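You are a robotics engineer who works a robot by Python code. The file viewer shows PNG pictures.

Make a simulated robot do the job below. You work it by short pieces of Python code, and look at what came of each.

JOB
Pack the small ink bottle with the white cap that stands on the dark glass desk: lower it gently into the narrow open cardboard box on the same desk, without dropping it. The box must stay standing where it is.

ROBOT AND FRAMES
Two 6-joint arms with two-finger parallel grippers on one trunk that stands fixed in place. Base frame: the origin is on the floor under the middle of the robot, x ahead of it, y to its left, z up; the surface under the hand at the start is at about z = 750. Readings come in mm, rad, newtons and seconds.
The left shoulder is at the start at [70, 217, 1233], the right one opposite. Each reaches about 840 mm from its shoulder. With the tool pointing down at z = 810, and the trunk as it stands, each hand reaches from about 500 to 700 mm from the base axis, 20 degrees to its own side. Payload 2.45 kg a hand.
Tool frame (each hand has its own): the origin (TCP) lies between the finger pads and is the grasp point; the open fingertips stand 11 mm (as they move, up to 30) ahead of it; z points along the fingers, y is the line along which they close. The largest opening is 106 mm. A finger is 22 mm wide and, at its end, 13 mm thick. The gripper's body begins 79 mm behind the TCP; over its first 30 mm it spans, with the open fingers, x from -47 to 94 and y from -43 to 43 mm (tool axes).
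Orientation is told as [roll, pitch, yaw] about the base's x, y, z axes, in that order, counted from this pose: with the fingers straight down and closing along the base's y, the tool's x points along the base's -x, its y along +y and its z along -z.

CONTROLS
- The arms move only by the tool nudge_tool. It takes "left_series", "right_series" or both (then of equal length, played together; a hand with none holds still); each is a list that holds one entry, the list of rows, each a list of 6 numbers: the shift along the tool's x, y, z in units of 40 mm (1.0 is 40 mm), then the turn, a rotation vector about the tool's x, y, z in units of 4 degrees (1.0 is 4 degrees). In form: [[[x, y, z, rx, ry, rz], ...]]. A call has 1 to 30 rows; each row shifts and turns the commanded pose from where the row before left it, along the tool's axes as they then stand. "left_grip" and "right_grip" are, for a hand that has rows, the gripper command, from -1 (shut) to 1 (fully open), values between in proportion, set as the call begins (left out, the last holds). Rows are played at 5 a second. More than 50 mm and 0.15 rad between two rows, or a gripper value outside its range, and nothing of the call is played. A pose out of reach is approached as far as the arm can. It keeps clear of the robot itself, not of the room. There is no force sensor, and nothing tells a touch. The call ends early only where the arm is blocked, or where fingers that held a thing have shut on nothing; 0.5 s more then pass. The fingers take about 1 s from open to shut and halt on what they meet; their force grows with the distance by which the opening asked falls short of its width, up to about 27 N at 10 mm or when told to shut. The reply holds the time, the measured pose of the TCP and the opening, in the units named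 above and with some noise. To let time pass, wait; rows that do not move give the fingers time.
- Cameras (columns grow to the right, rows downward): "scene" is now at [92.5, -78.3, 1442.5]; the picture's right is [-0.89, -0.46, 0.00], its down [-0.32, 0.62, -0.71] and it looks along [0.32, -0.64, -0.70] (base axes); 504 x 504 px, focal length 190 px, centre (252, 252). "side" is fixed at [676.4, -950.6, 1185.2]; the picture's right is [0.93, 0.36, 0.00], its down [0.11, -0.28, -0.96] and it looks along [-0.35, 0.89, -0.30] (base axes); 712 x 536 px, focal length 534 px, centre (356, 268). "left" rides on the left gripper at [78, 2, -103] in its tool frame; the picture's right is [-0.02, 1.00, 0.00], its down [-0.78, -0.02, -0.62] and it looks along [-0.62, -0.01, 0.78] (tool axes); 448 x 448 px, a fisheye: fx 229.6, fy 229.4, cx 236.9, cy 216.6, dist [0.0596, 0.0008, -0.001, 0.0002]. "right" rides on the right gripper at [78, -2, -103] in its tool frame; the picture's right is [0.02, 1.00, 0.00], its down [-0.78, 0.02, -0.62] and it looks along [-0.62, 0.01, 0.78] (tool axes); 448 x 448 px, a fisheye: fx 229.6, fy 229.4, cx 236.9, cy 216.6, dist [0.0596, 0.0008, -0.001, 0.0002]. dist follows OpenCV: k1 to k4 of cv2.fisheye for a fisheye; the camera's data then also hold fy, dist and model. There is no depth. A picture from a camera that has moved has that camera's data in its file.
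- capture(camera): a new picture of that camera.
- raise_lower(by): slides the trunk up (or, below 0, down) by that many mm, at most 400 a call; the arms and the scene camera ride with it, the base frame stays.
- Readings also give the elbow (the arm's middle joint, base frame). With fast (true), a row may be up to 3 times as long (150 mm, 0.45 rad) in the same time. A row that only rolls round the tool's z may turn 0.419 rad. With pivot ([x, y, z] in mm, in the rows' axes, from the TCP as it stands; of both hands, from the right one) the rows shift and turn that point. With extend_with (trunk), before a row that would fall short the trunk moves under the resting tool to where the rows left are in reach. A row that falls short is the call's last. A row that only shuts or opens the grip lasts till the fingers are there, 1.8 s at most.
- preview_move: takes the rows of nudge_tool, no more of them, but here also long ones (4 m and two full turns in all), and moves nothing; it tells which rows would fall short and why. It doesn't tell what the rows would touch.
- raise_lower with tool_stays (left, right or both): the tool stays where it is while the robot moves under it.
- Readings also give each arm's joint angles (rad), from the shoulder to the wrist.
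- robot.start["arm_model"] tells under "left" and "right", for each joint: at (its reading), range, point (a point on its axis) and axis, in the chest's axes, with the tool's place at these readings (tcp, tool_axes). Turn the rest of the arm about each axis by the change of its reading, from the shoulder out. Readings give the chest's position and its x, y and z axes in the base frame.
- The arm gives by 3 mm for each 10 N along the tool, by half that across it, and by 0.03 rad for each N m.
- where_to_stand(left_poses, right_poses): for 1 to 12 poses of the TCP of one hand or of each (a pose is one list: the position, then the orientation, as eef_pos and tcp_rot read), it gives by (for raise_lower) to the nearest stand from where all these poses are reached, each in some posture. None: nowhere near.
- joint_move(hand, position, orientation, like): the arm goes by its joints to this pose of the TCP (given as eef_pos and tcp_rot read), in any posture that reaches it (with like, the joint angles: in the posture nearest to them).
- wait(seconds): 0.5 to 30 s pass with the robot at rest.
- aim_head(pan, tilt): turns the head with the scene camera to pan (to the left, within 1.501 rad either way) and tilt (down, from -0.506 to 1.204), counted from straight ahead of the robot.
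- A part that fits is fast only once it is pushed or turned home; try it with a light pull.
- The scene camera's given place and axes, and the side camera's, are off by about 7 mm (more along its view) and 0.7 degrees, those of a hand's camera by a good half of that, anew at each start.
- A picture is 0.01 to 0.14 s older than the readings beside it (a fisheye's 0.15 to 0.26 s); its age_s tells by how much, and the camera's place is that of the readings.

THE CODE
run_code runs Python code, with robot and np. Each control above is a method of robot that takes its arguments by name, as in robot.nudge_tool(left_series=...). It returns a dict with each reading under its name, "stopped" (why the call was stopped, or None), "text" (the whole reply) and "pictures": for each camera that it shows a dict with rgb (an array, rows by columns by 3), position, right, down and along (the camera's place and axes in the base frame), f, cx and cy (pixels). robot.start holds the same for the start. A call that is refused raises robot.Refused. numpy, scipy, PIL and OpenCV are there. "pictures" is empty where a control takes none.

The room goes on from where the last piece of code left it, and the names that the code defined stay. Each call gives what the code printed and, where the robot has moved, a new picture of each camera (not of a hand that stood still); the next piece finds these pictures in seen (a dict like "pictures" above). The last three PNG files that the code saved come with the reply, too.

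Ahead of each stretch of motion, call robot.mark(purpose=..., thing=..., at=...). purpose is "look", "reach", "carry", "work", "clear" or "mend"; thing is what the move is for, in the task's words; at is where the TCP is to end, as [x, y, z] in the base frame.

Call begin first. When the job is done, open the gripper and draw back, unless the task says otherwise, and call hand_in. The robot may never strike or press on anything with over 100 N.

Request:
begin()

```text
The code runs in /workdir/runs/start0.
clock: 0.0
left_eef_pos: [401.7, 338.1, 1193.7]
left_tcp_rot: [0.001, 0.001, -0.001]
left_gripper_width: 106.0
left_joint angles: [0.052, 2.498, 0.0, 1.965, 2.471, -1.309, 0.241]
left_elbow: [87.0, 395.0, 1469.3]
right_eef_pos: [350.7, -361.4, 1221.7]
right_tcp_rot: [0.001, 0.001, -0.002]
right_gripper_width: 105.9
right_joint angles: [0.328, 2.197, 0.0, 2.04, 2.265, -1.606, 0.375]
right_elbow: [40.2, -460.2, 1405.9]
trunk travel left (down, up): [-706.0, 234.0]
chest position: [1.7, -1.5, 1232.7]
chest axes: [[1.0, 0.0, -0.0018], [0.0, 1.0, 0.0002], [0.0018, -0.0002, 1.0]]
head pan, tilt: [-1.096, 0.775]
at 0 s; pictures: scene, right, left, side
```

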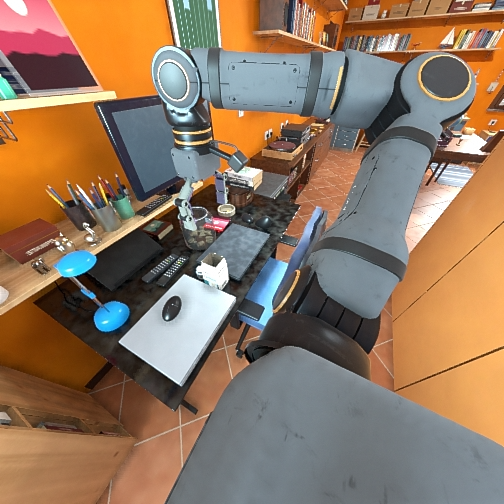

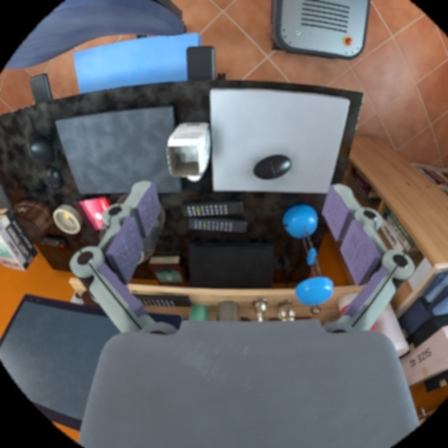

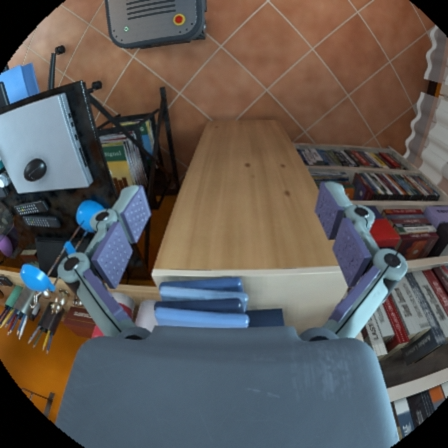

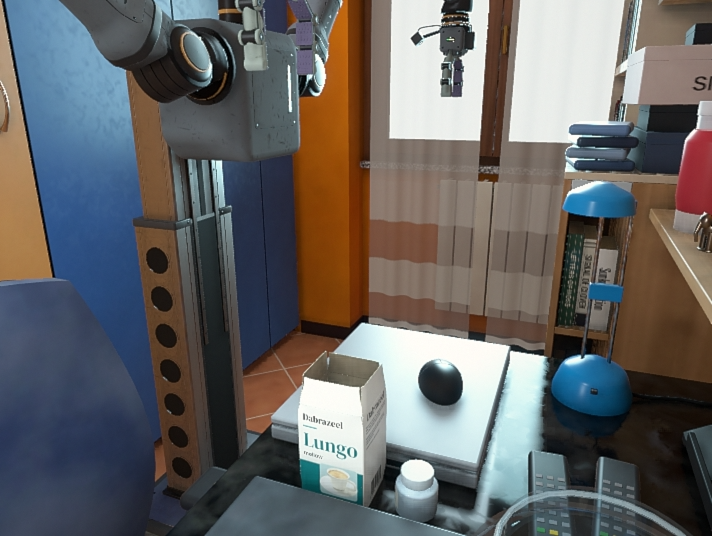

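```python
from PIL import Image
import cv2
S=robot.start
for k,v in S.items():
    if k not in('pictures','text'): print(k,v)
P=S['pictures']
for c,p in P.items():
    print(c,{k:v for k,v in p.items() if k!='rgb'})
def crop(p,x0,y0,x1,y1,s,name,grid=10):
    im=p['rgb'][y0:y1,x0:x1]
    im=cv2.resize(np.ascontiguousarray(im),None,fx=s,fy=s,interpolation=cv2.INTER_CUBIC)
    if grid:
        for x in range((x0//grid+1)*grid,x1,grid):
            X=int((x-x0+0.5)*s); cv2.line(im,(X,0),(X,8),(255,255,0),1); cv2.putText(im,str(x),(X-12,20),0,0.35,(255,255,0),1)
        for y in range((y0//grid+1)*grid,y1,grid):
            Y=int((y-y0+0.5)*s); cv2.line(im,(0,Y),(8,Y),(255,255,0),1); cv2.putText(im,str(y),(10,Y+4),0,0.35,(255,255,0),1)
    Image.fromarray(im).save(name)
crop(P['side'],270,330,470,536,5,'a.png')
crop(P['right'],140,100,240,200,9,'b.png')
crop(P['scene'],170,225,260,315,10,'c.png')
```

```text
stopped None
clock 0.0
left_eef_pos [401.7, 338.1, 1193.7]
left_tcp_rot [0.001, 0.001, -0.001]
left_gripper_width 106.0
left_joint angles [0.052, 2.498, 0.0, 1.965, 2.471, -1.309, 0.241]
left_elbow [87.0, 395.0, 1469.3]
right_eef_pos [350.7, -361.4, 1221.7]
right_tcp_rot [0.001, 0.001, -0.002]
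right_gripper_width 105.9
right_joint angles [0.328, 2.197, 0.0, 2.04, 2.265, -1.606, 0.375]
right_elbow [40.2, -460.2, 1405.9]
trunk travel left (down, up) [-706.0, 234.0]
chest position [1.7, -1.5, 1232.7]
chest axes [[1.0, 0.0, -0.0018], [0.0, 1.0, 0.0002], [0.0018, -0.0002, 1.0]]
head pan, tilt [-1.096, 0.775]
arm_model {'left': {'at': [0.05271, 2.49722, 0.0, 1.96594, 2.47121, -1.30812, 0.24155], 'range': [[-1.15192, 2.96706], [-0.40143, 2.56563], [0.0, 0.0], [0.03491, 2.51327], [-2.86234, 2.86234], [-2.00713, 0.95993], [-3.00197, 3.00197]], 'point': [[67.8, 147.9, 0.5], [67.8, 217.0, 0.5], [63.9, 270.6, 71.8], [84.4, 395.8, 239.6], [191.4, 388.3, 235.5], [397.1, 337.6, 179.2], [397.3, 337.6, 124.2]], 'axis': [[0.0, -1.0, 0.0002], [0.9985, 0.0, 0.0545], [0.0, 0.0, 0.0], [0.0327, 0.7993, -0.6], [-0.9383, 0.2313, 0.2569], [-0.2395, -0.9709, -0.0004], [-0.0028, 0.0003, 1.0]], 'slides': [False, False, False, False, False, False, False], 'tcp': [397.7, 337.6, -37.8], 'tool_axes': [[-1.0, 0.0003, -0.0028], [0.0003, 1.0, -0.0003], [0.0028, -0.0003, -1.0]]}, 'right': {'at': [0.32777, 2.19754, 0.0, 2.04029, 2.26596, -1.60535, 0.37559], 'range': [[-1.15192, 2.96706], [-0.40143, 2.56563], [0.0, 0.0], [0.03491, 2.51327], [-2.86234, 2.86234], [-2.00713, 0.95993], [-3.00197, 3.00197]], 'point': [[67.8, -147.4, 0.6], [67.8, -216.4, 0.6], [50.9, -288.7, 50.2], [39.3, -457.4, 175.4], [142.9, -441.0, 198.2], [346.7, -360.6, 206.4], [346.9, -360.7, 151.4]], 'axis': [[0.0, -1.0, 0.0002], [-0.9462, -0.0001, -0.3236], [0.0, 0.0, 0.0], [-0.2621, 0.5866, 0.7663], [0.9297, 0.3664, 0.0375], [0.3666, -0.9304, 0.0019], [0.0034, -0.0007, -1.0]], 'slides': [False, False, False, False, False, False, False], 'tcp': [347.5, -360.8, -10.6], 'tool_axes': [[-1.0, 0.0003, -0.0034], [0.0003, 1.0, -0.0007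], [0.0034, -0.0007, -1.0]]}}
scene {'position': array([  92.5,  -78.3, 1442.5]), 'right': array([-0.8898, -0.4564,  0.0015]), 'down': array([-0.3206,  0.6228, -0.7136]), 'along': array([ 0.3248, -0.6355, -0.7005]), 'f': 190.0, 'cx': 252.0, 'cy': 252.0, 'age_s': 0.044}
right {'position': array([ 273.1, -364.2, 1322.2]), 'right': array([-2.170e-02,  9.998e-01, -1.000e-04]), 'down': array([0.7829, 0.017 , 0.6219]), 'along': array([ 0.6218,  0.0135, -0.7831]), 'f': 229.6, 'cx': 236.9, 'cy': 216.6, 'fy': 229.4, 'dist': array([ 0.0596,  0.0008, -0.001 ,  0.0002]), 'model': 'fisheye', 'age_s': 0.238}
left {'position': array([ 325.1,  339.2, 1298.1]), 'right': array([ 2.290e-02,  9.998e-01, -5.000e-04]), 'down': array([ 0.7839, -0.0177,  0.6207]), 'along': array([ 0.6205, -0.0146, -0.784 ]), 'f': 229.6, 'cx': 236.9, 'cy': 216.6, 'fy': 229.4, 'dist': array([ 0.0596,  0.0008, -0.001 ,  0.0002]), 'model': 'fisheye', 'age_s': 0.211}
side {'position': array([ 676.4, -950.6, 1185.2]), 'right': array([0.931, 0.365, 0.   ]), 'down': array([ 0.108 , -0.2754, -0.9552]), 'along': array([-0.3487,  0.8893, -0.2958]), 'f': 533.9, 'cx': 356.0, 'cy': 268.0, 'age_s': 0.059}
at 0 s; pictures: a.png, b.png, c.png
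```

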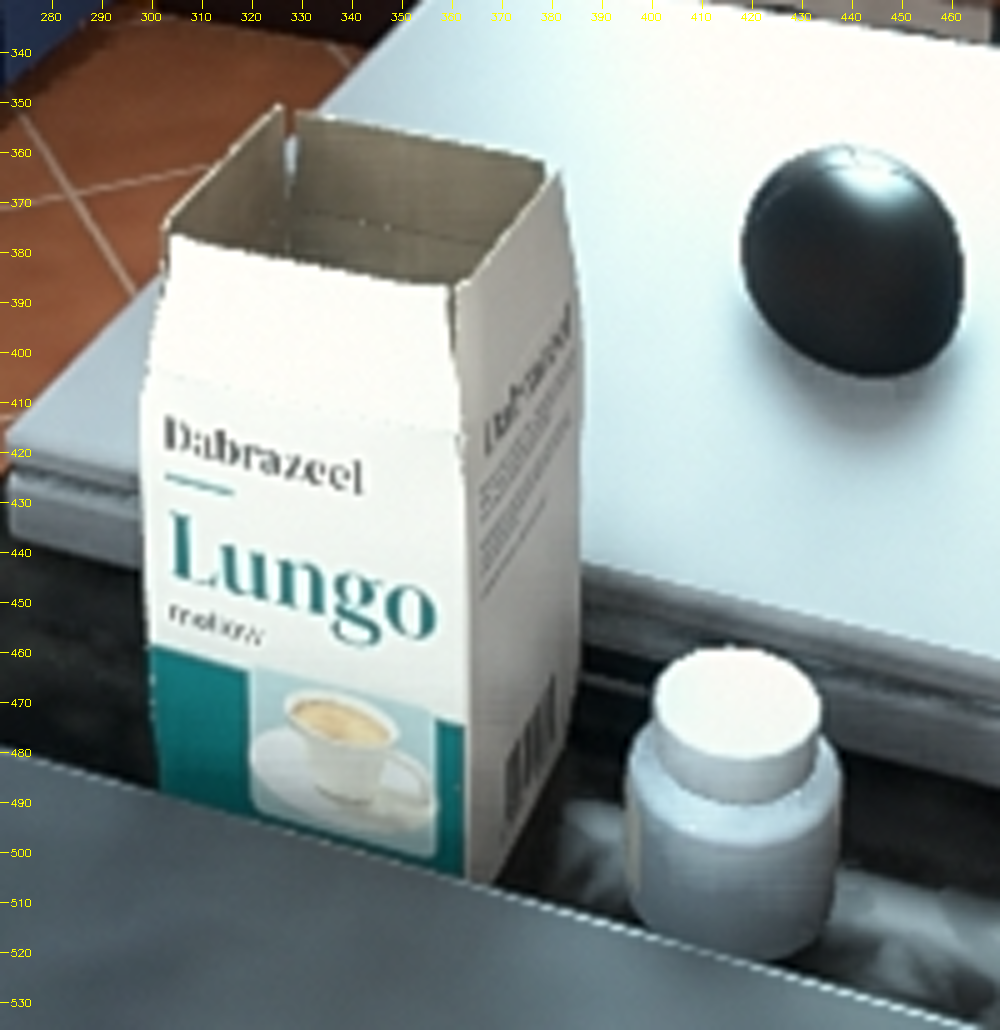

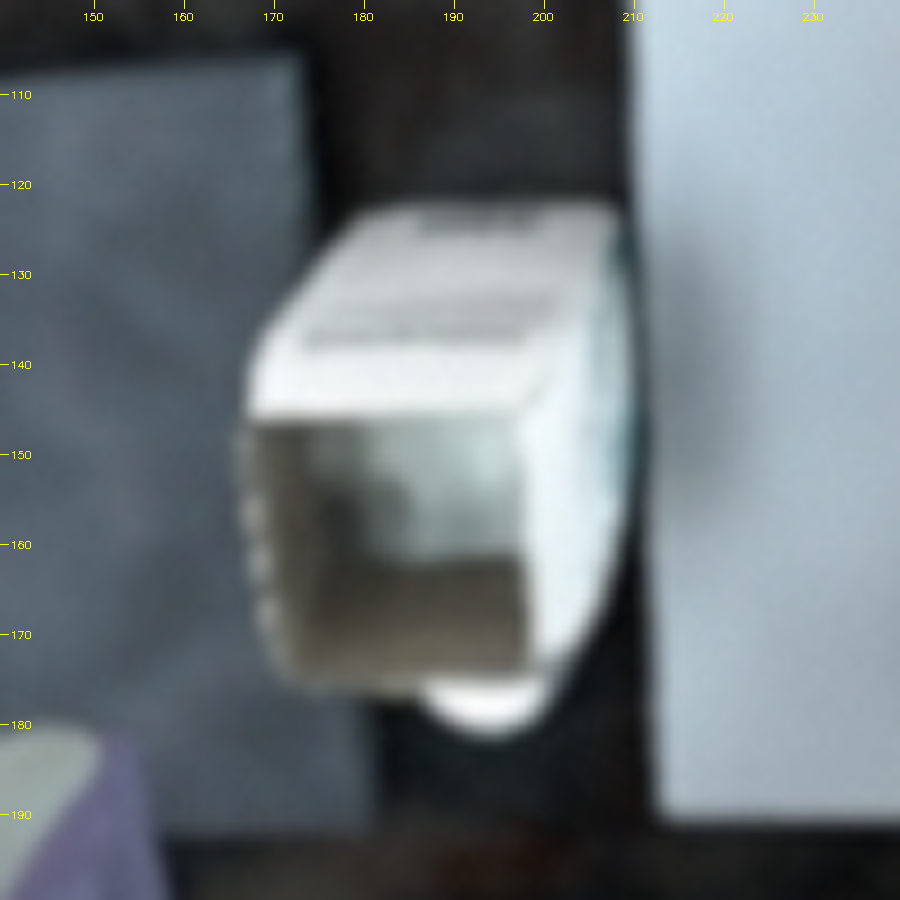

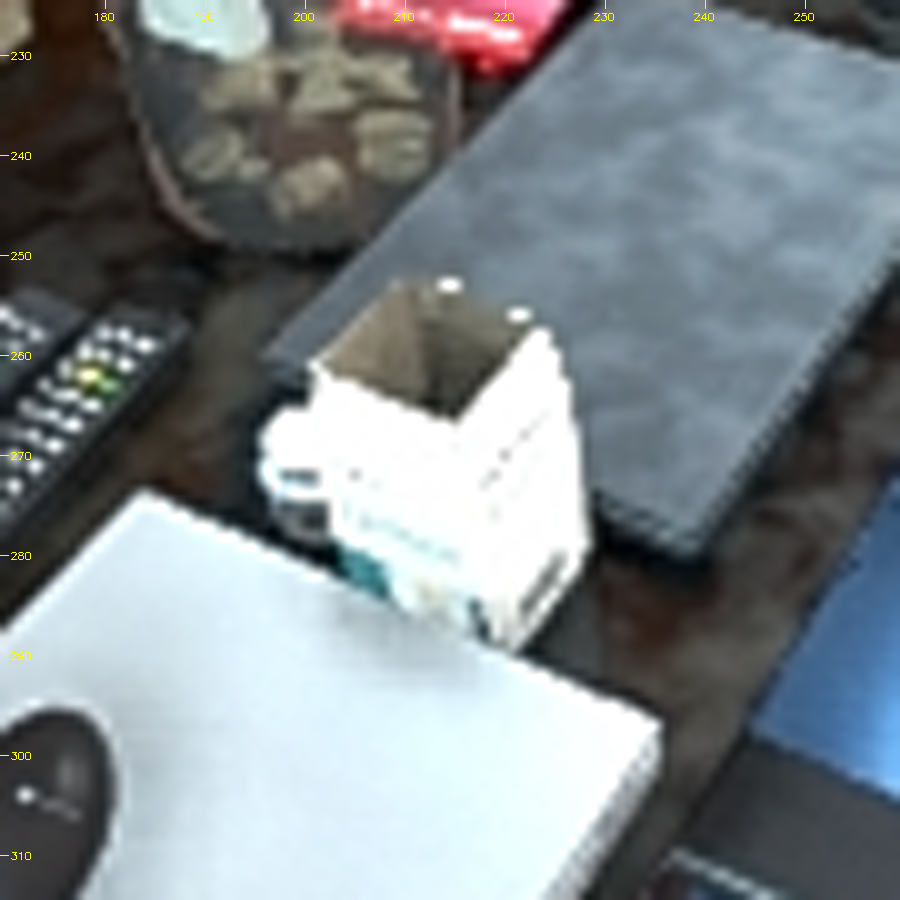

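```python
def ray(p,u,v):
    if p.get('model')=='fisheye':
        K=np.array([[p['f'],0,p['cx']],[0,p['fy'],p['cy']],[0,0,1]])
        x,y=cv2.fisheye.undistortPoints(np.array([[[u,v]]],float),K,np.array(p['dist'],float))[0,0]
    else:
        x,y=(u-p['cx'])/p['f'],(v-p['cy'])/p['f']
    d=x*np.array(p['right'])+y*np.array(p['down'])+np.array(p['along'])
    return np.array(p['position'],float),d/np.linalg.norm(d)
def proj(p,X):
    X=np.atleast_2d(np.array(X,float))-p['position']
    c=np.stack([X@p['right'],X@p['down'],X@p['along']],1)
    if p.get('model')=='fisheye':
        r=np.hypot(c[:,0],c[:,1]);th=np.arctan2(r,c[:,2]);k=p['dist']
        td=th*(1+k[0]*th**2+k[1]*th**4+k[2]*th**6+k[3]*th**8)
        return np.stack([p['cx']+p['f']*td*c[:,0]/r,p['cy']+p['fy']*td*c[:,1]/r],1)
    return np.stack([p['cx']+p['f']*c[:,0]/c[:,2],p['cy']+p['f']*c[:,1]/c[:,2]],1)
def tri(*rs):
    A=np.zeros((3,3));b=np.zeros(3)
    for o,d in rs:
        M=np.eye(3)-np.outer(d,d);A+=M;b+=M@o
    X=np.linalg.solve(A,b)
    return X.round(1),[round(float(np.linalg.norm(np.cross(X-o,d))),1) for o,d in rs]
def onz(r,z):
    o,d=r;return (o+d*(z-o[2])/d[2]).round(1)
obs={'-x-y':((303,375.5),(167,146),(224,257)),'+x-y':((360.5,386.5),(171,177),(210,252)),'+x+y':((380,362.5),(199.5,175),(201,261)),'-x+y':((327,351),(198,145),(215,266.5))}
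for k,(a,b,c) in obs.items():
    print(k,tri(ray(P['side'],*a),ray(P['right'],*b),ray(P['scene'],*c)),tri(ray(P['side'],*a),ray(P['right'],*b)))
print('cap',tri(ray(P['side'],417,470),ray(P['right'],194,173.5)))
print('bottom -x+y',tri(ray(P['scene'],220,289.5),ray(P['right'],209,122)))
print('bottom -x-y',tri(ray(P['scene'],228.5,280),ray(P['right'],180,122.5)))
for z in (740,750,760):
    print(z,onz(ray(P['side'],364,509),z),onz(ray(P['side'],385,468),z),onz(ray(P['right'],209,122),z),onz(ray(P['right'],180,122.5),z))
crop(P['side'],0,0,712,536,2,'a.png',50)
crop(P['right'],0,0,448,448,3,'b.png',20)
crop(P['scene'],0,100,330,430,4,'c.png',20)
```

```text
-x-y (array([ 432.2, -494.2,  903.1]), [4.0, 3.0, 3.7]) (array([ 434.1, -495.4,  905.3]), [2.7, 2.7])
+x-y (array([ 499.7, -494. ,  903.3]), [3.2, 4.2, 5.2]) (array([ 501.7, -496.3,  906.8]), [1.5, 1.5])
+x+y (array([ 499.2, -434.8,  902.4]), [4.3, 2.3, 2.8]) (array([ 500.4, -435.3,  903.8]), [3.1, 3.1])
-x+y (array([ 432.5, -433.6,  904.9]), [4.5, 2.2, 2.5]) (array([ 433.7, -433.6,  905.7]), [3.2, 3.2])
cap (array([ 554.3, -467.2,  797.7]), [4.6, 4.6])
bottom -x+y (array([ 423.3, -428.6,  765.9]), [0.0, 0.0])
bottom -x-y (array([ 433.1, -508.2,  732.4]), [1.0, 1.0])
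740 [ 501.3 -478.8  740. ] [ 500.9 -401.6  740. ] [ 430.3 -431.6  740. ] [ 430.1 -506.8  740. ]
750 [ 505.2 -489.4  750. ] [ 504.8 -414.   750. ] [ 427.6 -430.4  750. ] [ 427.4 -504.3  750. ]
760 [ 509.1 -500.   760. ] [ 508.8 -426.3  760. ] [ 424.9 -429.3  760. ] [ 424.7 -501.9  760. ]
at 0 s; pictures: a.png, b.png, c.png
```

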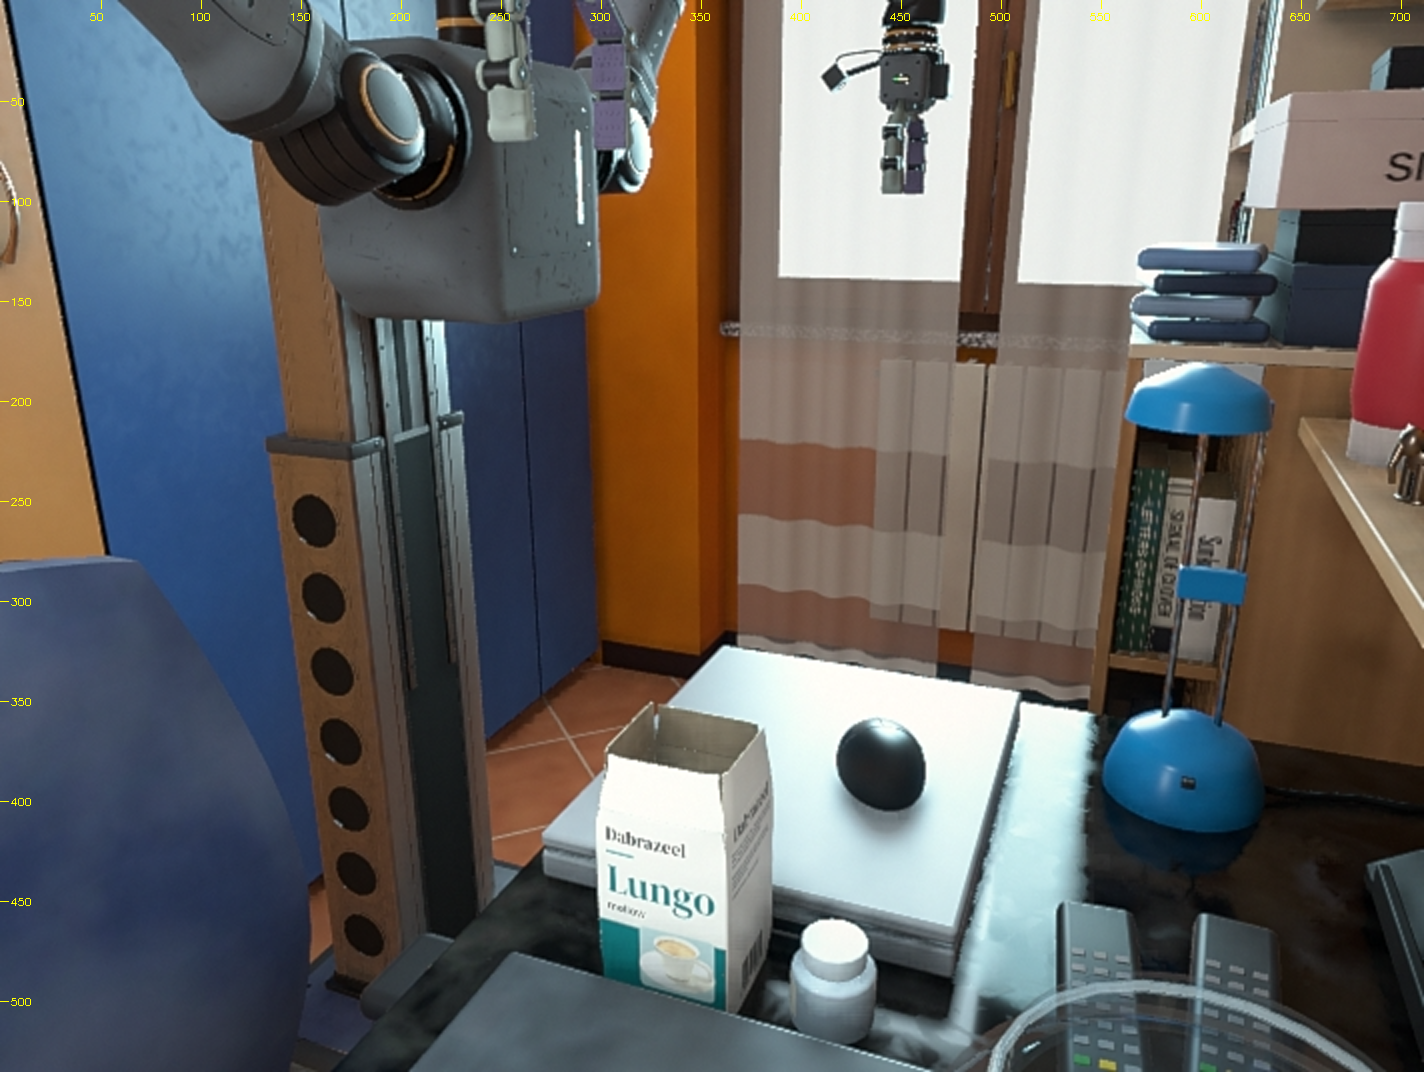

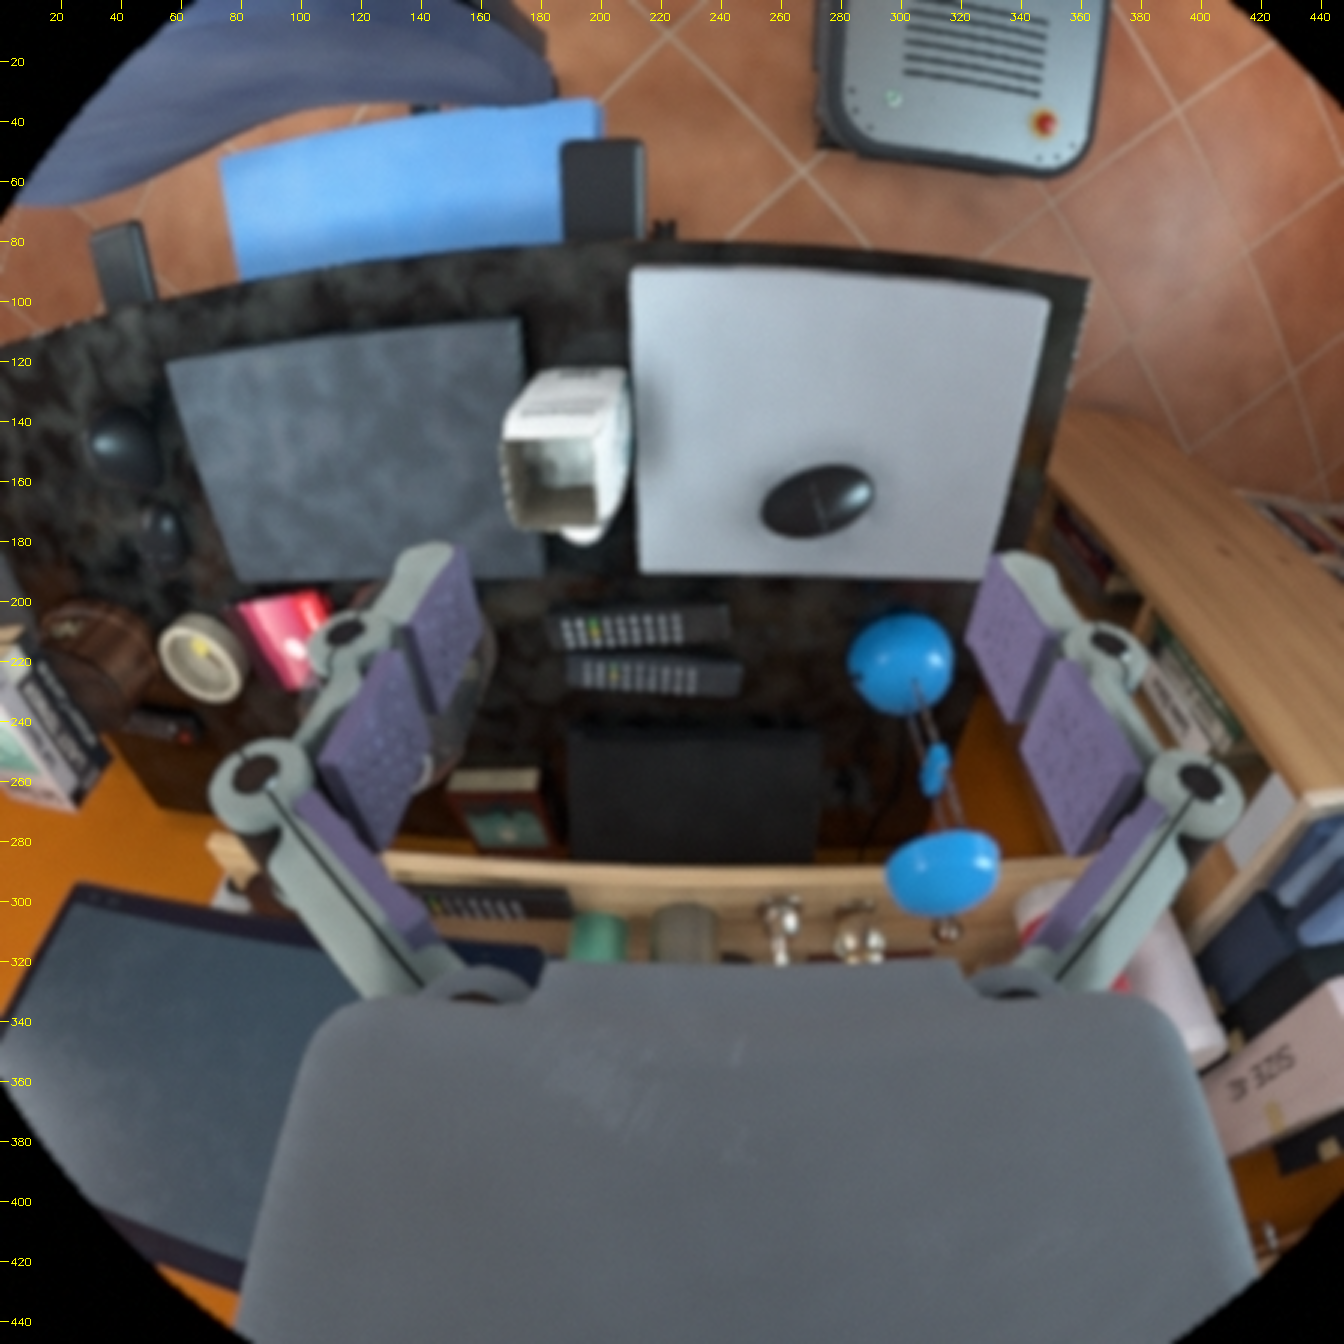

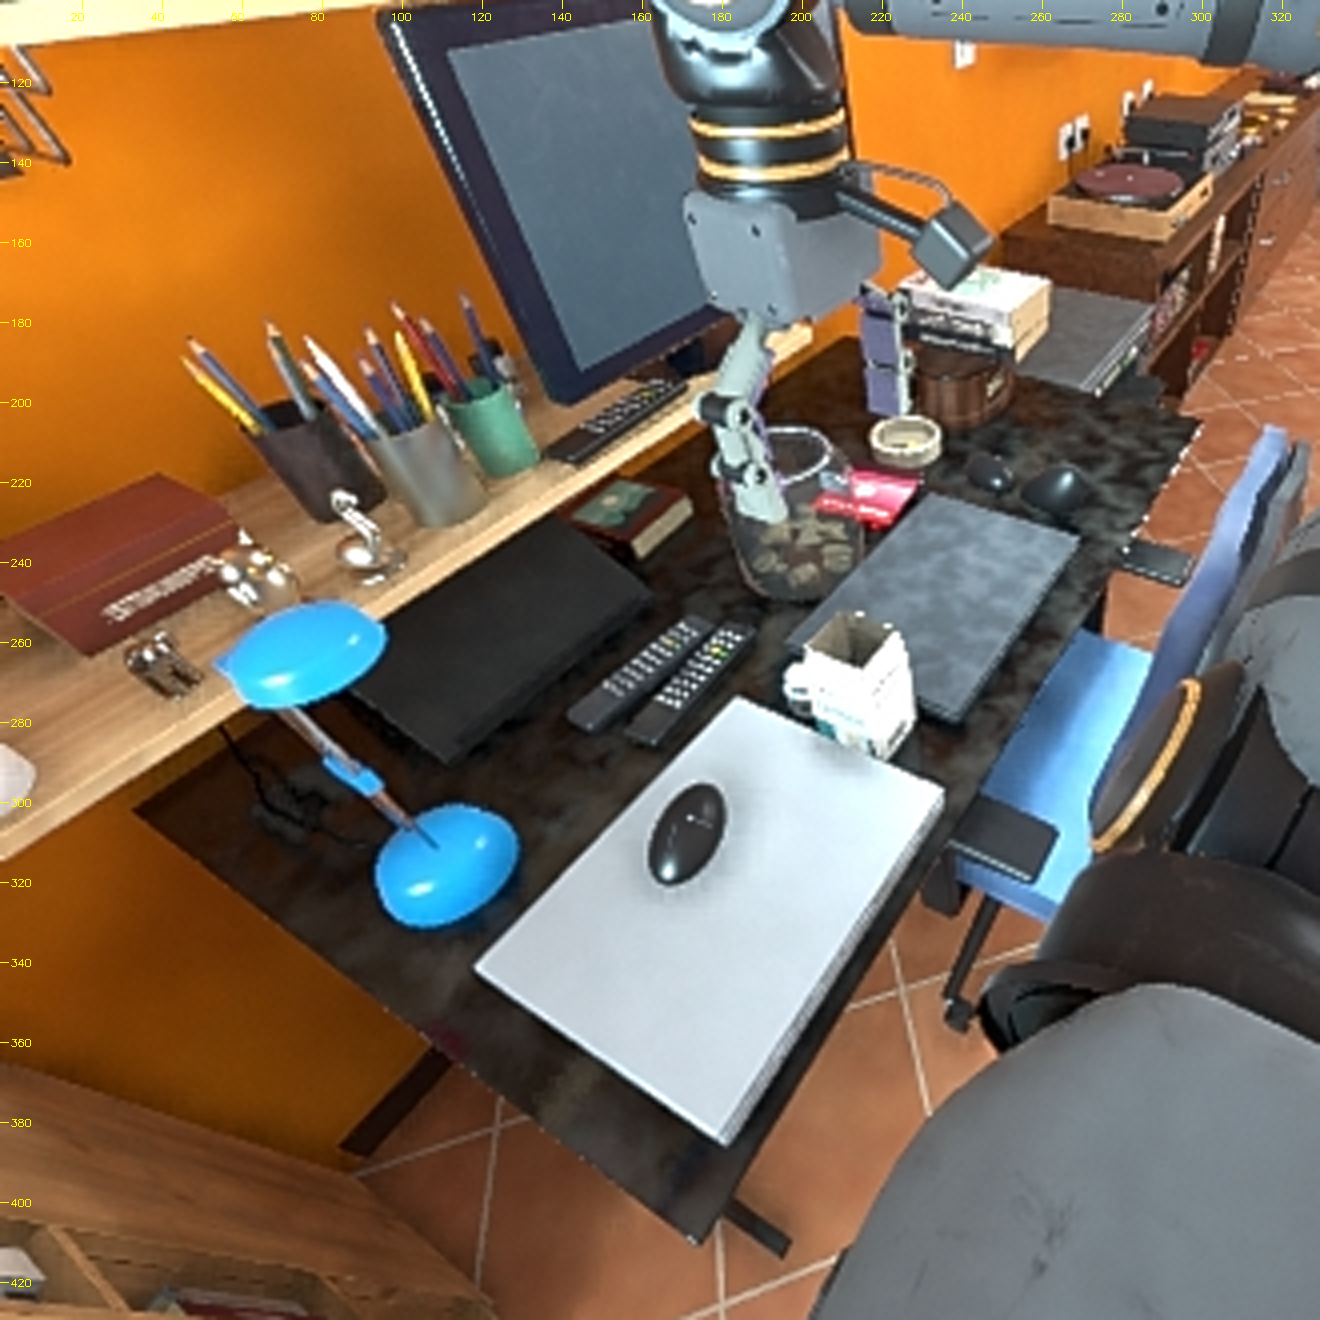

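```python
from scipy.spatial.transform import Rotation as Rot
R0=np.diag([-1.,1,-1])
def Rof(rpy): return Rot.from_euler('xyz',rpy).as_matrix()@R0
def avg(cam,n=8):
    ps=[robot.capture(camera=cam) for i in range(n)]
    q=[r['pictures'][cam] for r in ps]
    p=dict(q[0]); p['rgb']=np.mean([a['rgb'].astype(float) for a in q],0).round().astype(np.uint8)
    for k in('position','right','down','along'): p[k]=np.mean([a[k] for a in q],0)
    return p,ps[-1]
A0={}
for c in('right','side','scene','left'):
    A0[c],r=avg(c)
print(r['text'])
def rect(p,O,U,V,ur,vr,s,name=None,step=10):
    us=np.arange(ur[0],ur[1],1/s);vs=np.arange(vr[0],vr[1],1/s)
    uu,vv=np.meshgrid(us,vs)
    X=np.array(O)+uu.reshape(-1,1)*np.array(U)+vv.reshape(-1,1)*np.array(V)
    px=proj(p,X).astype(np.float32)
    im=cv2.remap(np.ascontiguousarray(p['rgb']),px[:,0].reshape(uu.shape),px[:,1].reshape(uu.shape),cv2.INTER_CUBIC)
    ov=im.copy()
    for u in range(int(np.ceil(ur[0]/step))*step,int(ur[1]),step):
        x=int((u-ur[0])*s);cv2.line(ov,(x,0),(x,im.shape[0]),(255,255,0),1)
    for v in range(int(np.ceil(vr[0]/step))*step,int(vr[1]),step):
        y=int((v-vr[0])*s);cv2.line(ov,(0,y),(im.shape[1],y),(255,255,0),1)
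    im=cv2.addWeighted(im,0.75,ov,0.25,0)
    for u in range(int(np.ceil(ur[0]/step))*step,int(ur[1]),step):
        x=int((u-ur[0])*s);cv2.putText(im,str(u),(x-12,12),0,0.38,(255,0,0),1)
    for v in range(int(np.ceil(vr[0]/step))*step,int(vr[1]),step):
        y=int((v-vr[0])*s);cv2.putText(im,str(v),(2,y+4),0,0.38,(255,0,0),1)
    if name: Image.fromarray(im).save(name)
    return im
R=Rof(S['right_tcp_rot']);T=np.array(S['right_eef_pos'])
print(R.T@(A0['right']['position']-T))
rect(A0['right'],T+R[:,0]*11,R[:,1],R[:,2],(-100,100),(-100,30),6,'a.png')
crop(A0['side'],200,0,360,100,7,'b.png')
crop(A0['side'],390,0,500,110,8,'c.png')
```

```text
taken
[  77.69470599   -2.85477048 -100.4252605 ]
at 0 s; pictures: a.png, b.png, c.png
```

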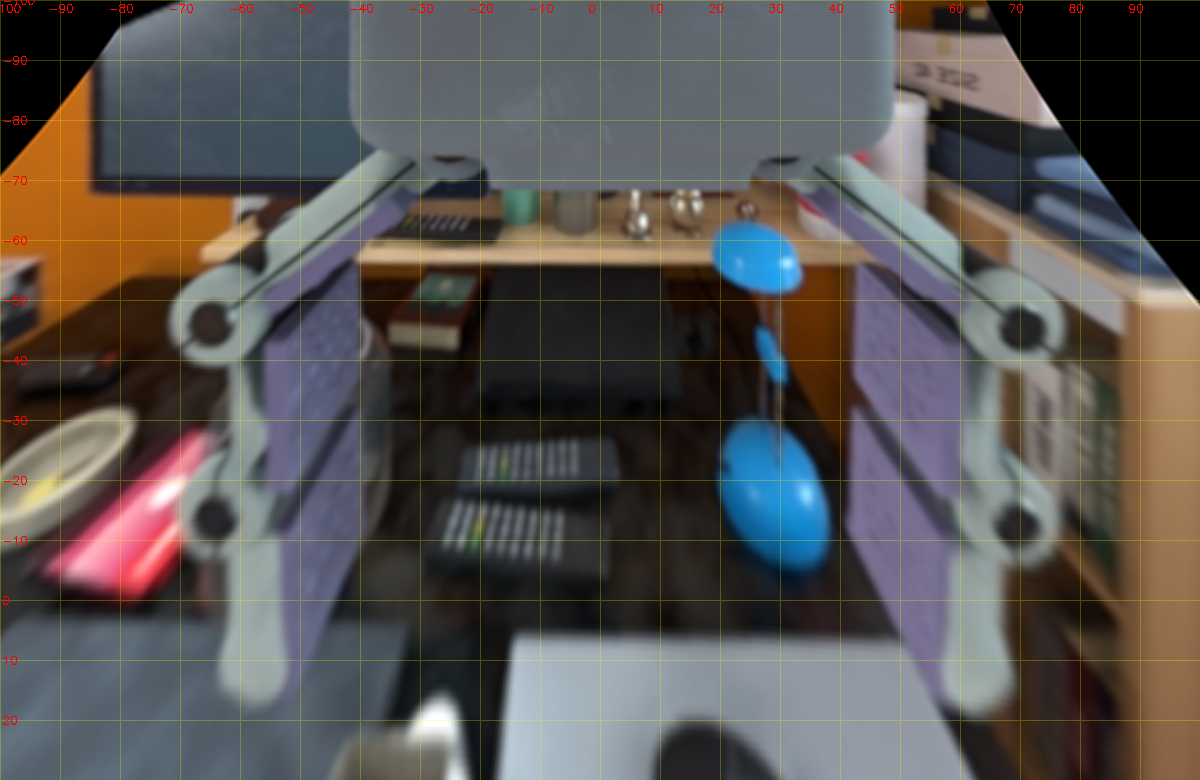

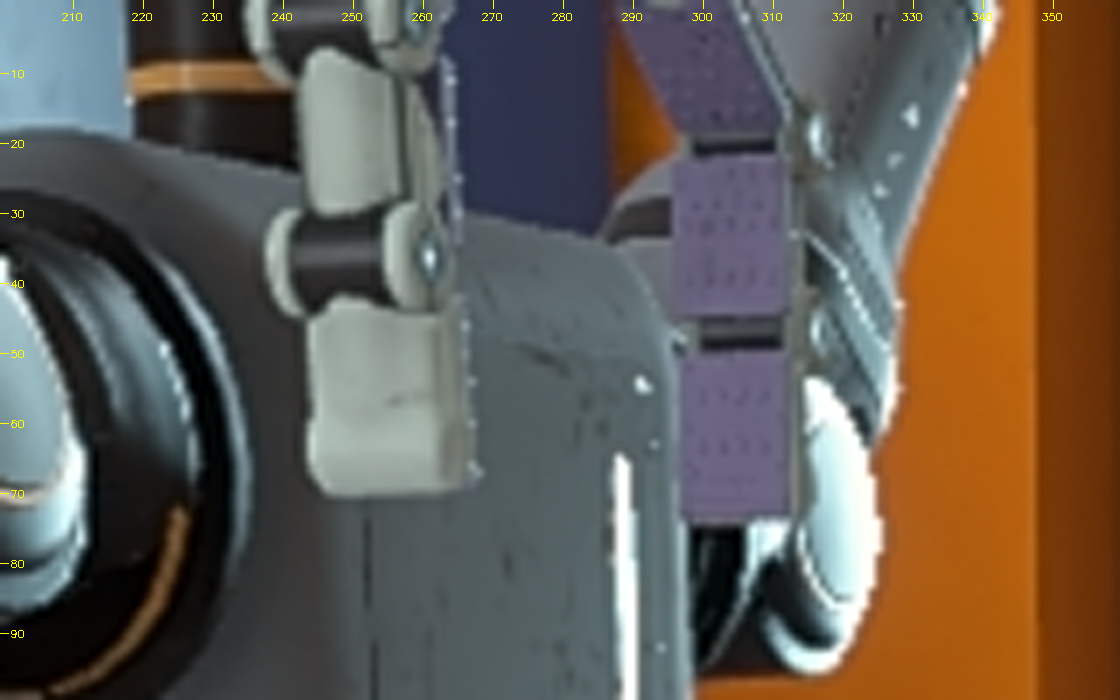

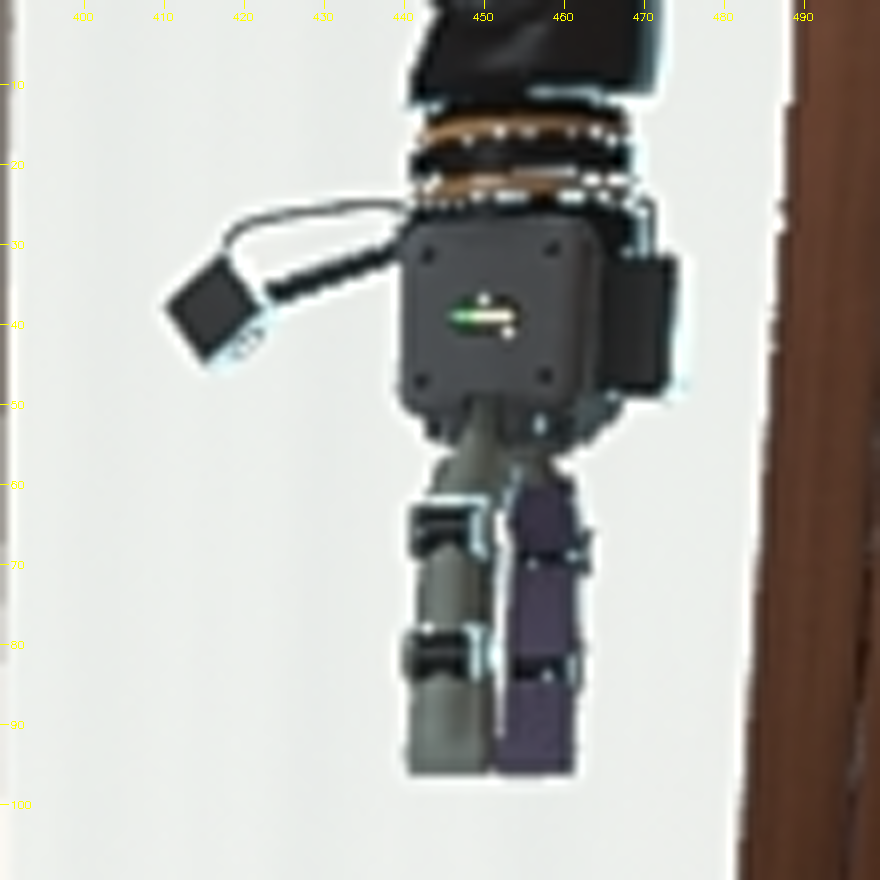

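```python
from scipy.spatial.transform import Slerp
from scipy.interpolate import PchipInterpolator
cur={'p':np.array(S['right_eef_pos'],float),'rpy':np.array(S['right_tcp_rot'],float)}
def rows_from(poses,p0,R_0):
    rows=[];p=p0;Rr=R_0
    for q,Rq in poses:
        d=Rr.T@(q-p)/40; w=np.degrees(Rot.from_matrix(Rr.T@Rq).as_rotvec())/4
        rows.append([float(x) for x in list(d)+list(w)]);p=q;Rr=Rq
    return rows
def path(wps,n,ease=True):
    W=np.array([list(cur['p'])+list(cur['rpy'])]+[list(w) for w in wps],float)
    d=np.r_[0,np.cumsum(np.sqrt((np.diff(W[:,:3],axis=0)**2).sum(1)+(60*np.diff(W[:,3:],axis=0)**2*60).sum(1)))]
    f=PchipInterpolator(d/d[-1],W,axis=0)
    t=np.arange(1,n+1)/n
    s=(0.3*t+0.7*(3*t**2-2*t**3)) if ease else t
    Q=f(s)
    return rows_from([(q[:3],Rof(q[3:])) for q in Q],cur['p'],Rof(cur['rpy'])),Q
def gcmd(w): return float(np.clip(2*w/106-1,-1,1))
def show(r):
    for k in('stopped','clock','right_eef_pos','right_tcp_rot','right_gripper_width','right_joint angles','right_elbow','chest position'): print(k,r.get(k))
LOG=[]
def go(wps,n,width=None,ease=True):
    rows,Q=path(wps,n,ease)
    kw={} if width is None else {'right_grip':gcmd(width)}
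    r=robot.nudge_tool(right_series=[rows],**kw)
    cur['p']=Q[-1,:3].copy();cur['rpy']=Q[-1,3:].copy()
    LOG.append(r);show(r);return r
d2r=np.radians
print(robot.where_to_stand(right_poses=[[554,-467,825,0,0,d2r(-40)],[554,-467,1000,0,0,d2r(-40)],[466,-464,1000,0,0,d2r(-90)],[466,-464,825,0,0,d2r(-90)]])['text'])
rows,Q=path([[520,-450,1080,0,0,d2r(-20)],[554,-467,950,0,0,d2r(-40)],[554,-467,825,0,0,d2r(-40)],[554,-467,990,0,0,d2r(-50)],[466,-464,1000,0,0,d2r(-90)],[466,-464,825,0,0,d2r(-90)]],30,False)
print(robot.preview_move(right_series=[rows])['text'])
def onplane(r,ax,val):
    o,d=r;return (o+d*(val-o[ax])/d[ax]).round(1)
print('floor edge',onplane(ray(A0['right'],190,161.5),0,503))
print('jar rim',tri(ray(P['side'],578,492),ray(P['scene'],190,220)))
crop(A0['side'],380,445,455,530,12,'a.png',5)
crop(A0['side'],290,340,395,430,11,'b.png',5)
print(r.keys())
```

```text
by: -100.0
right hand would fall short: row 14, 15, 16, 17, 18 (row 14: joint 2 at its end (1 is at the shoulder); short by 30.0 mm and 0.0 rad; another posture of the arm reaches the last pose; with extend_with the robot looks for a place from which the rows are in reach)
floor edge [ 503.  -470.7  824.9]
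jar rim (array([ 701.8, -609.4,  922.5]), [7.4, 7.4])
dict_keys(['stopped', 'text', 'taken', 'pictures'])
at 0 s; pictures: scene, side, a.png, b.png
```

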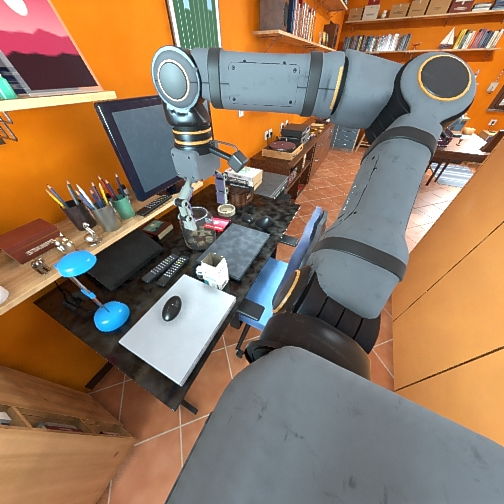

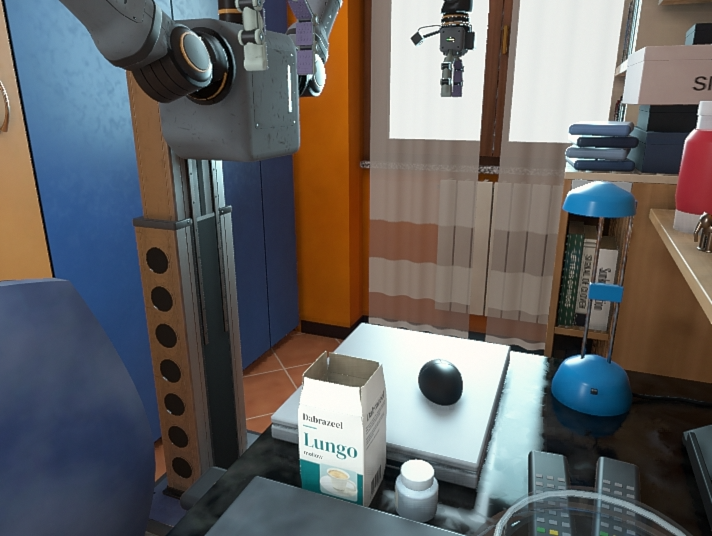

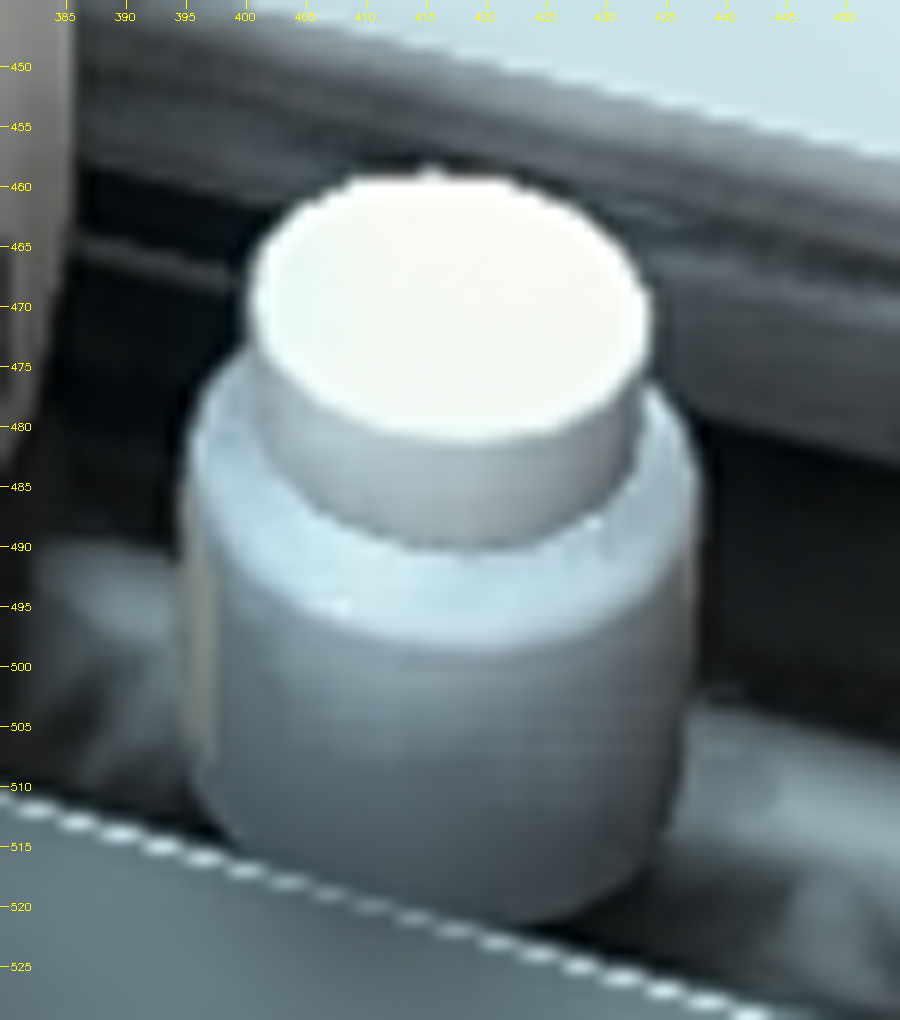

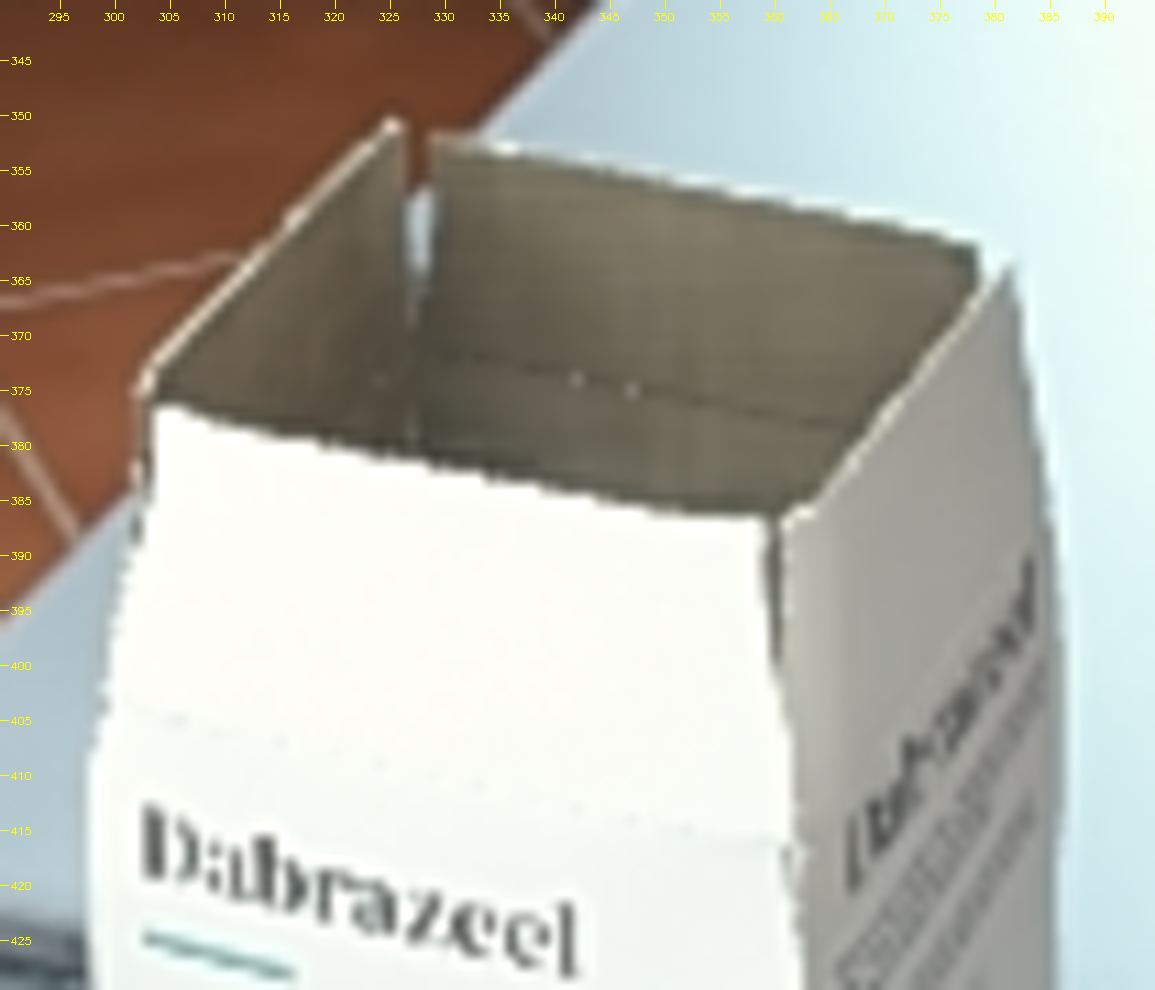

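```python
from scipy.optimize import least_squares
M=S['arm_model']['right']
def fk(q):
    Rr=np.eye(3);t=np.zeros(3);pts=[]
    for i in range(7):
        a=np.array(M['axis'][i]);pt=np.array(M['point'][i])
        pts.append(Rr@pt+t)
        Ri=Rot.from_rotvec(a*(q[i]-M['at'][i])).as_matrix()
        t=t+Rr@(pt-Ri@pt);Rr=Rr@Ri
    return Rr@np.array(M['tcp'])+t,Rr@np.array(M['tool_axes']).T,np.array(pts)
def ik(p,rpy,q0,ch):
    def f(x):
        q=np.insert(x,2,0);a,b,_=fk(q)
        return np.r_[a+ch-p,200*Rot.from_matrix(b.T@Rof(rpy)).as_rotvec()]
    s=least_squares(f,np.delete(q0,2));q=np.insert(s.x,2,0)
    return q,fk(q)[2]+ch,np.abs(s.fun).max()
for dz in(-100,-140):
    ch=np.array(S['chest position'])+[0,0,dz];q=np.array(M['at'])
    for w in [[351,-361,1222+dz,0],[450,-415,1080,-10],[520,-450,1030,-20],[554,-467,950,-40],[554,-467,815,-40],[554,-467,990,-50],[466,-464,1000,-90],[466,-464,890,-90]]:
        q,pts,e=ik(np.array(w[:3]),[0,0,d2r(w[3])],q,ch);print(dz,w,q.round(2),pts[3].round(),round(e,2))
for y in(-500,-550,-600): print('chair',onplane(ray(P['side'],65,280),1,y))
for z in (950,1000): print([onz(ray(P['right'],u,v),z) for u,v in((60,55),(20,65),(120,33),(150,10))])
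```

```text
-100 [351, -361, 1122, 0] [ 0.31  2.22  0.    2.03  2.28 -1.59  0.36] [  42. -455. 1314.] 0.0
-100 [450, -415, 1080, -10] [-0.14  2.4   0.    1.68  2.39 -1.35  0.25] [ 130. -418. 1347.] 0.0
-100 [520, -450, 1030, -20] [-0.51  2.51  0.    1.36  2.56 -1.24  0.22] [ 212. -393. 1329.] 0.0
-100 [554, -467, 950, -40] [-0.79  2.54  0.    1.2   2.68 -1.11  0.47] [ 264. -385. 1287.] 0.0
-100 [554, -467, 815, -40] [-1.1   2.57  0.    1.14  2.81 -0.86  0.4 ] [ 306. -379. 1220.] 0.0
-100 [554, -467, 990, -50] [-0.72  2.56  0.    1.17  2.68 -1.2   0.64] [ 256. -382. 1300.] 0.0
-100 [466, -464, 1000, -90] [-0.31  2.25  0.    1.6   2.24 -1.24  1.6 ] [ 154. -449. 1303.] 0.0
-100 [466, -464, 890, -90] [-0.54  2.21  0.    1.64  2.17 -0.99  1.63] [ 186. -457. 1270.] 0.0
-140 [351, -361, 1082, 0] [ 0.31  2.22  0.    2.03  2.28 -1.59  0.36] [  42. -455. 1274.] 0.0
-140 [450, -415, 1080, -10] [-0.12  2.47  0.    1.6   2.47 -1.42  0.19] [ 127. -403. 1321.] 0.0
-140 [520, -450, 1030, -20] [-0.47  2.54  0.    1.3   2.6  -1.33  0.19] [ 207. -385. 1299.] 0.0
-140 [554, -467, 950, -40] [-0.72  2.56  0.    1.17  2.68 -1.2   0.46] [ 256. -382. 1260.] 0.0
-140 [554, -467, 815, -40] [-0.99  2.55  0.    1.18  2.75 -0.93  0.43] [ 293. -383. 1204.] 0.0
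-140 [554, -467, 990, -50] [-0.68  2.57  0.    1.12  2.69 -1.29  0.63] [ 249. -378. 1271.] 0.0
-140 [466, -464, 1000, -90] [-0.26  2.3   0.    1.56  2.31 -1.32  1.56] [ 149. -439. 1278.] 0.0
-140 [466, -464, 890, -90] [-0.44  2.2   0.    1.64  2.18 -1.09  1.63] [ 171. -458. 1240.] 0.0
chair [ 114.1 -500.   976.2]
chair [ 176.5 -550.   999.4]
chair [ 238.9 -600.  1022.6]
[array([ 232.9, -658.2,  950. ]), array([ 226.5, -758. ,  950. ]), array([ 220.9, -540.6,  950. ]), array([ 193.2, -490.4,  950. ])]
[array([ 238.3, -618.7, 1000. ]), array([ 232.7, -705.1, 1000. ]), array([ 227.9, -516.9, 1000. ]), array([ 203.9, -473.5, 1000. ])]
at 0 s; pictures: none, as the robot has not moved
```

```python
robot.mark(purpose='reach',thing='small ink bottle with the white cap',at=[554,-467,820])
r=robot.raise_lower(by=-125);show(r);r1=r
A1={c:avg(c,4)[0] for c in('right','side','scene')}
cur['p']=np.array(r['right_eef_pos'],float);cur['rpy']=np.array(r['right_tcp_rot'],float)
r2=go([[470,-432,1060,0,0,d2r(-15)],[540,-463,985,0,0,d2r(-28)]],11,width=54)
A2={c:avg(c,6)[0] for c in('right','side','scene')}
crop(A2['right'],120,0,340,240,5,'a.png')
crop(A2['side'],280,130,500,400,4,'b.png')
```

```text
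stopped None
clock 2.0
right_eef_pos [350.9, -362.4, 1096.0]
right_tcp_rot [0.001, 0.001, -0.002]
right_gripper_width 105.9
right_joint angles [0.328, 2.199, 0.0, 2.039, 2.267, -1.606, 0.374]
right_elbow [42.4, -456.0, 1282.8]
chest position [1.8, -0.1, 1107.6]
stopped None
clock 5.5
right_eef_pos [540.3, -462.7, 985.7]
right_tcp_rot [-0.005, -0.002, -0.483]
right_gripper_width 54.2
right_joint angles [-0.613, 2.529, 0.0, 1.258, 2.613, -1.218, 0.297]
right_elbow [235.3, -389.2, 1289.3]
chest position [3.0, 0.1, 1108.2]
at 6 s; pictures: scene, right, left, side, a.png, b.png
```

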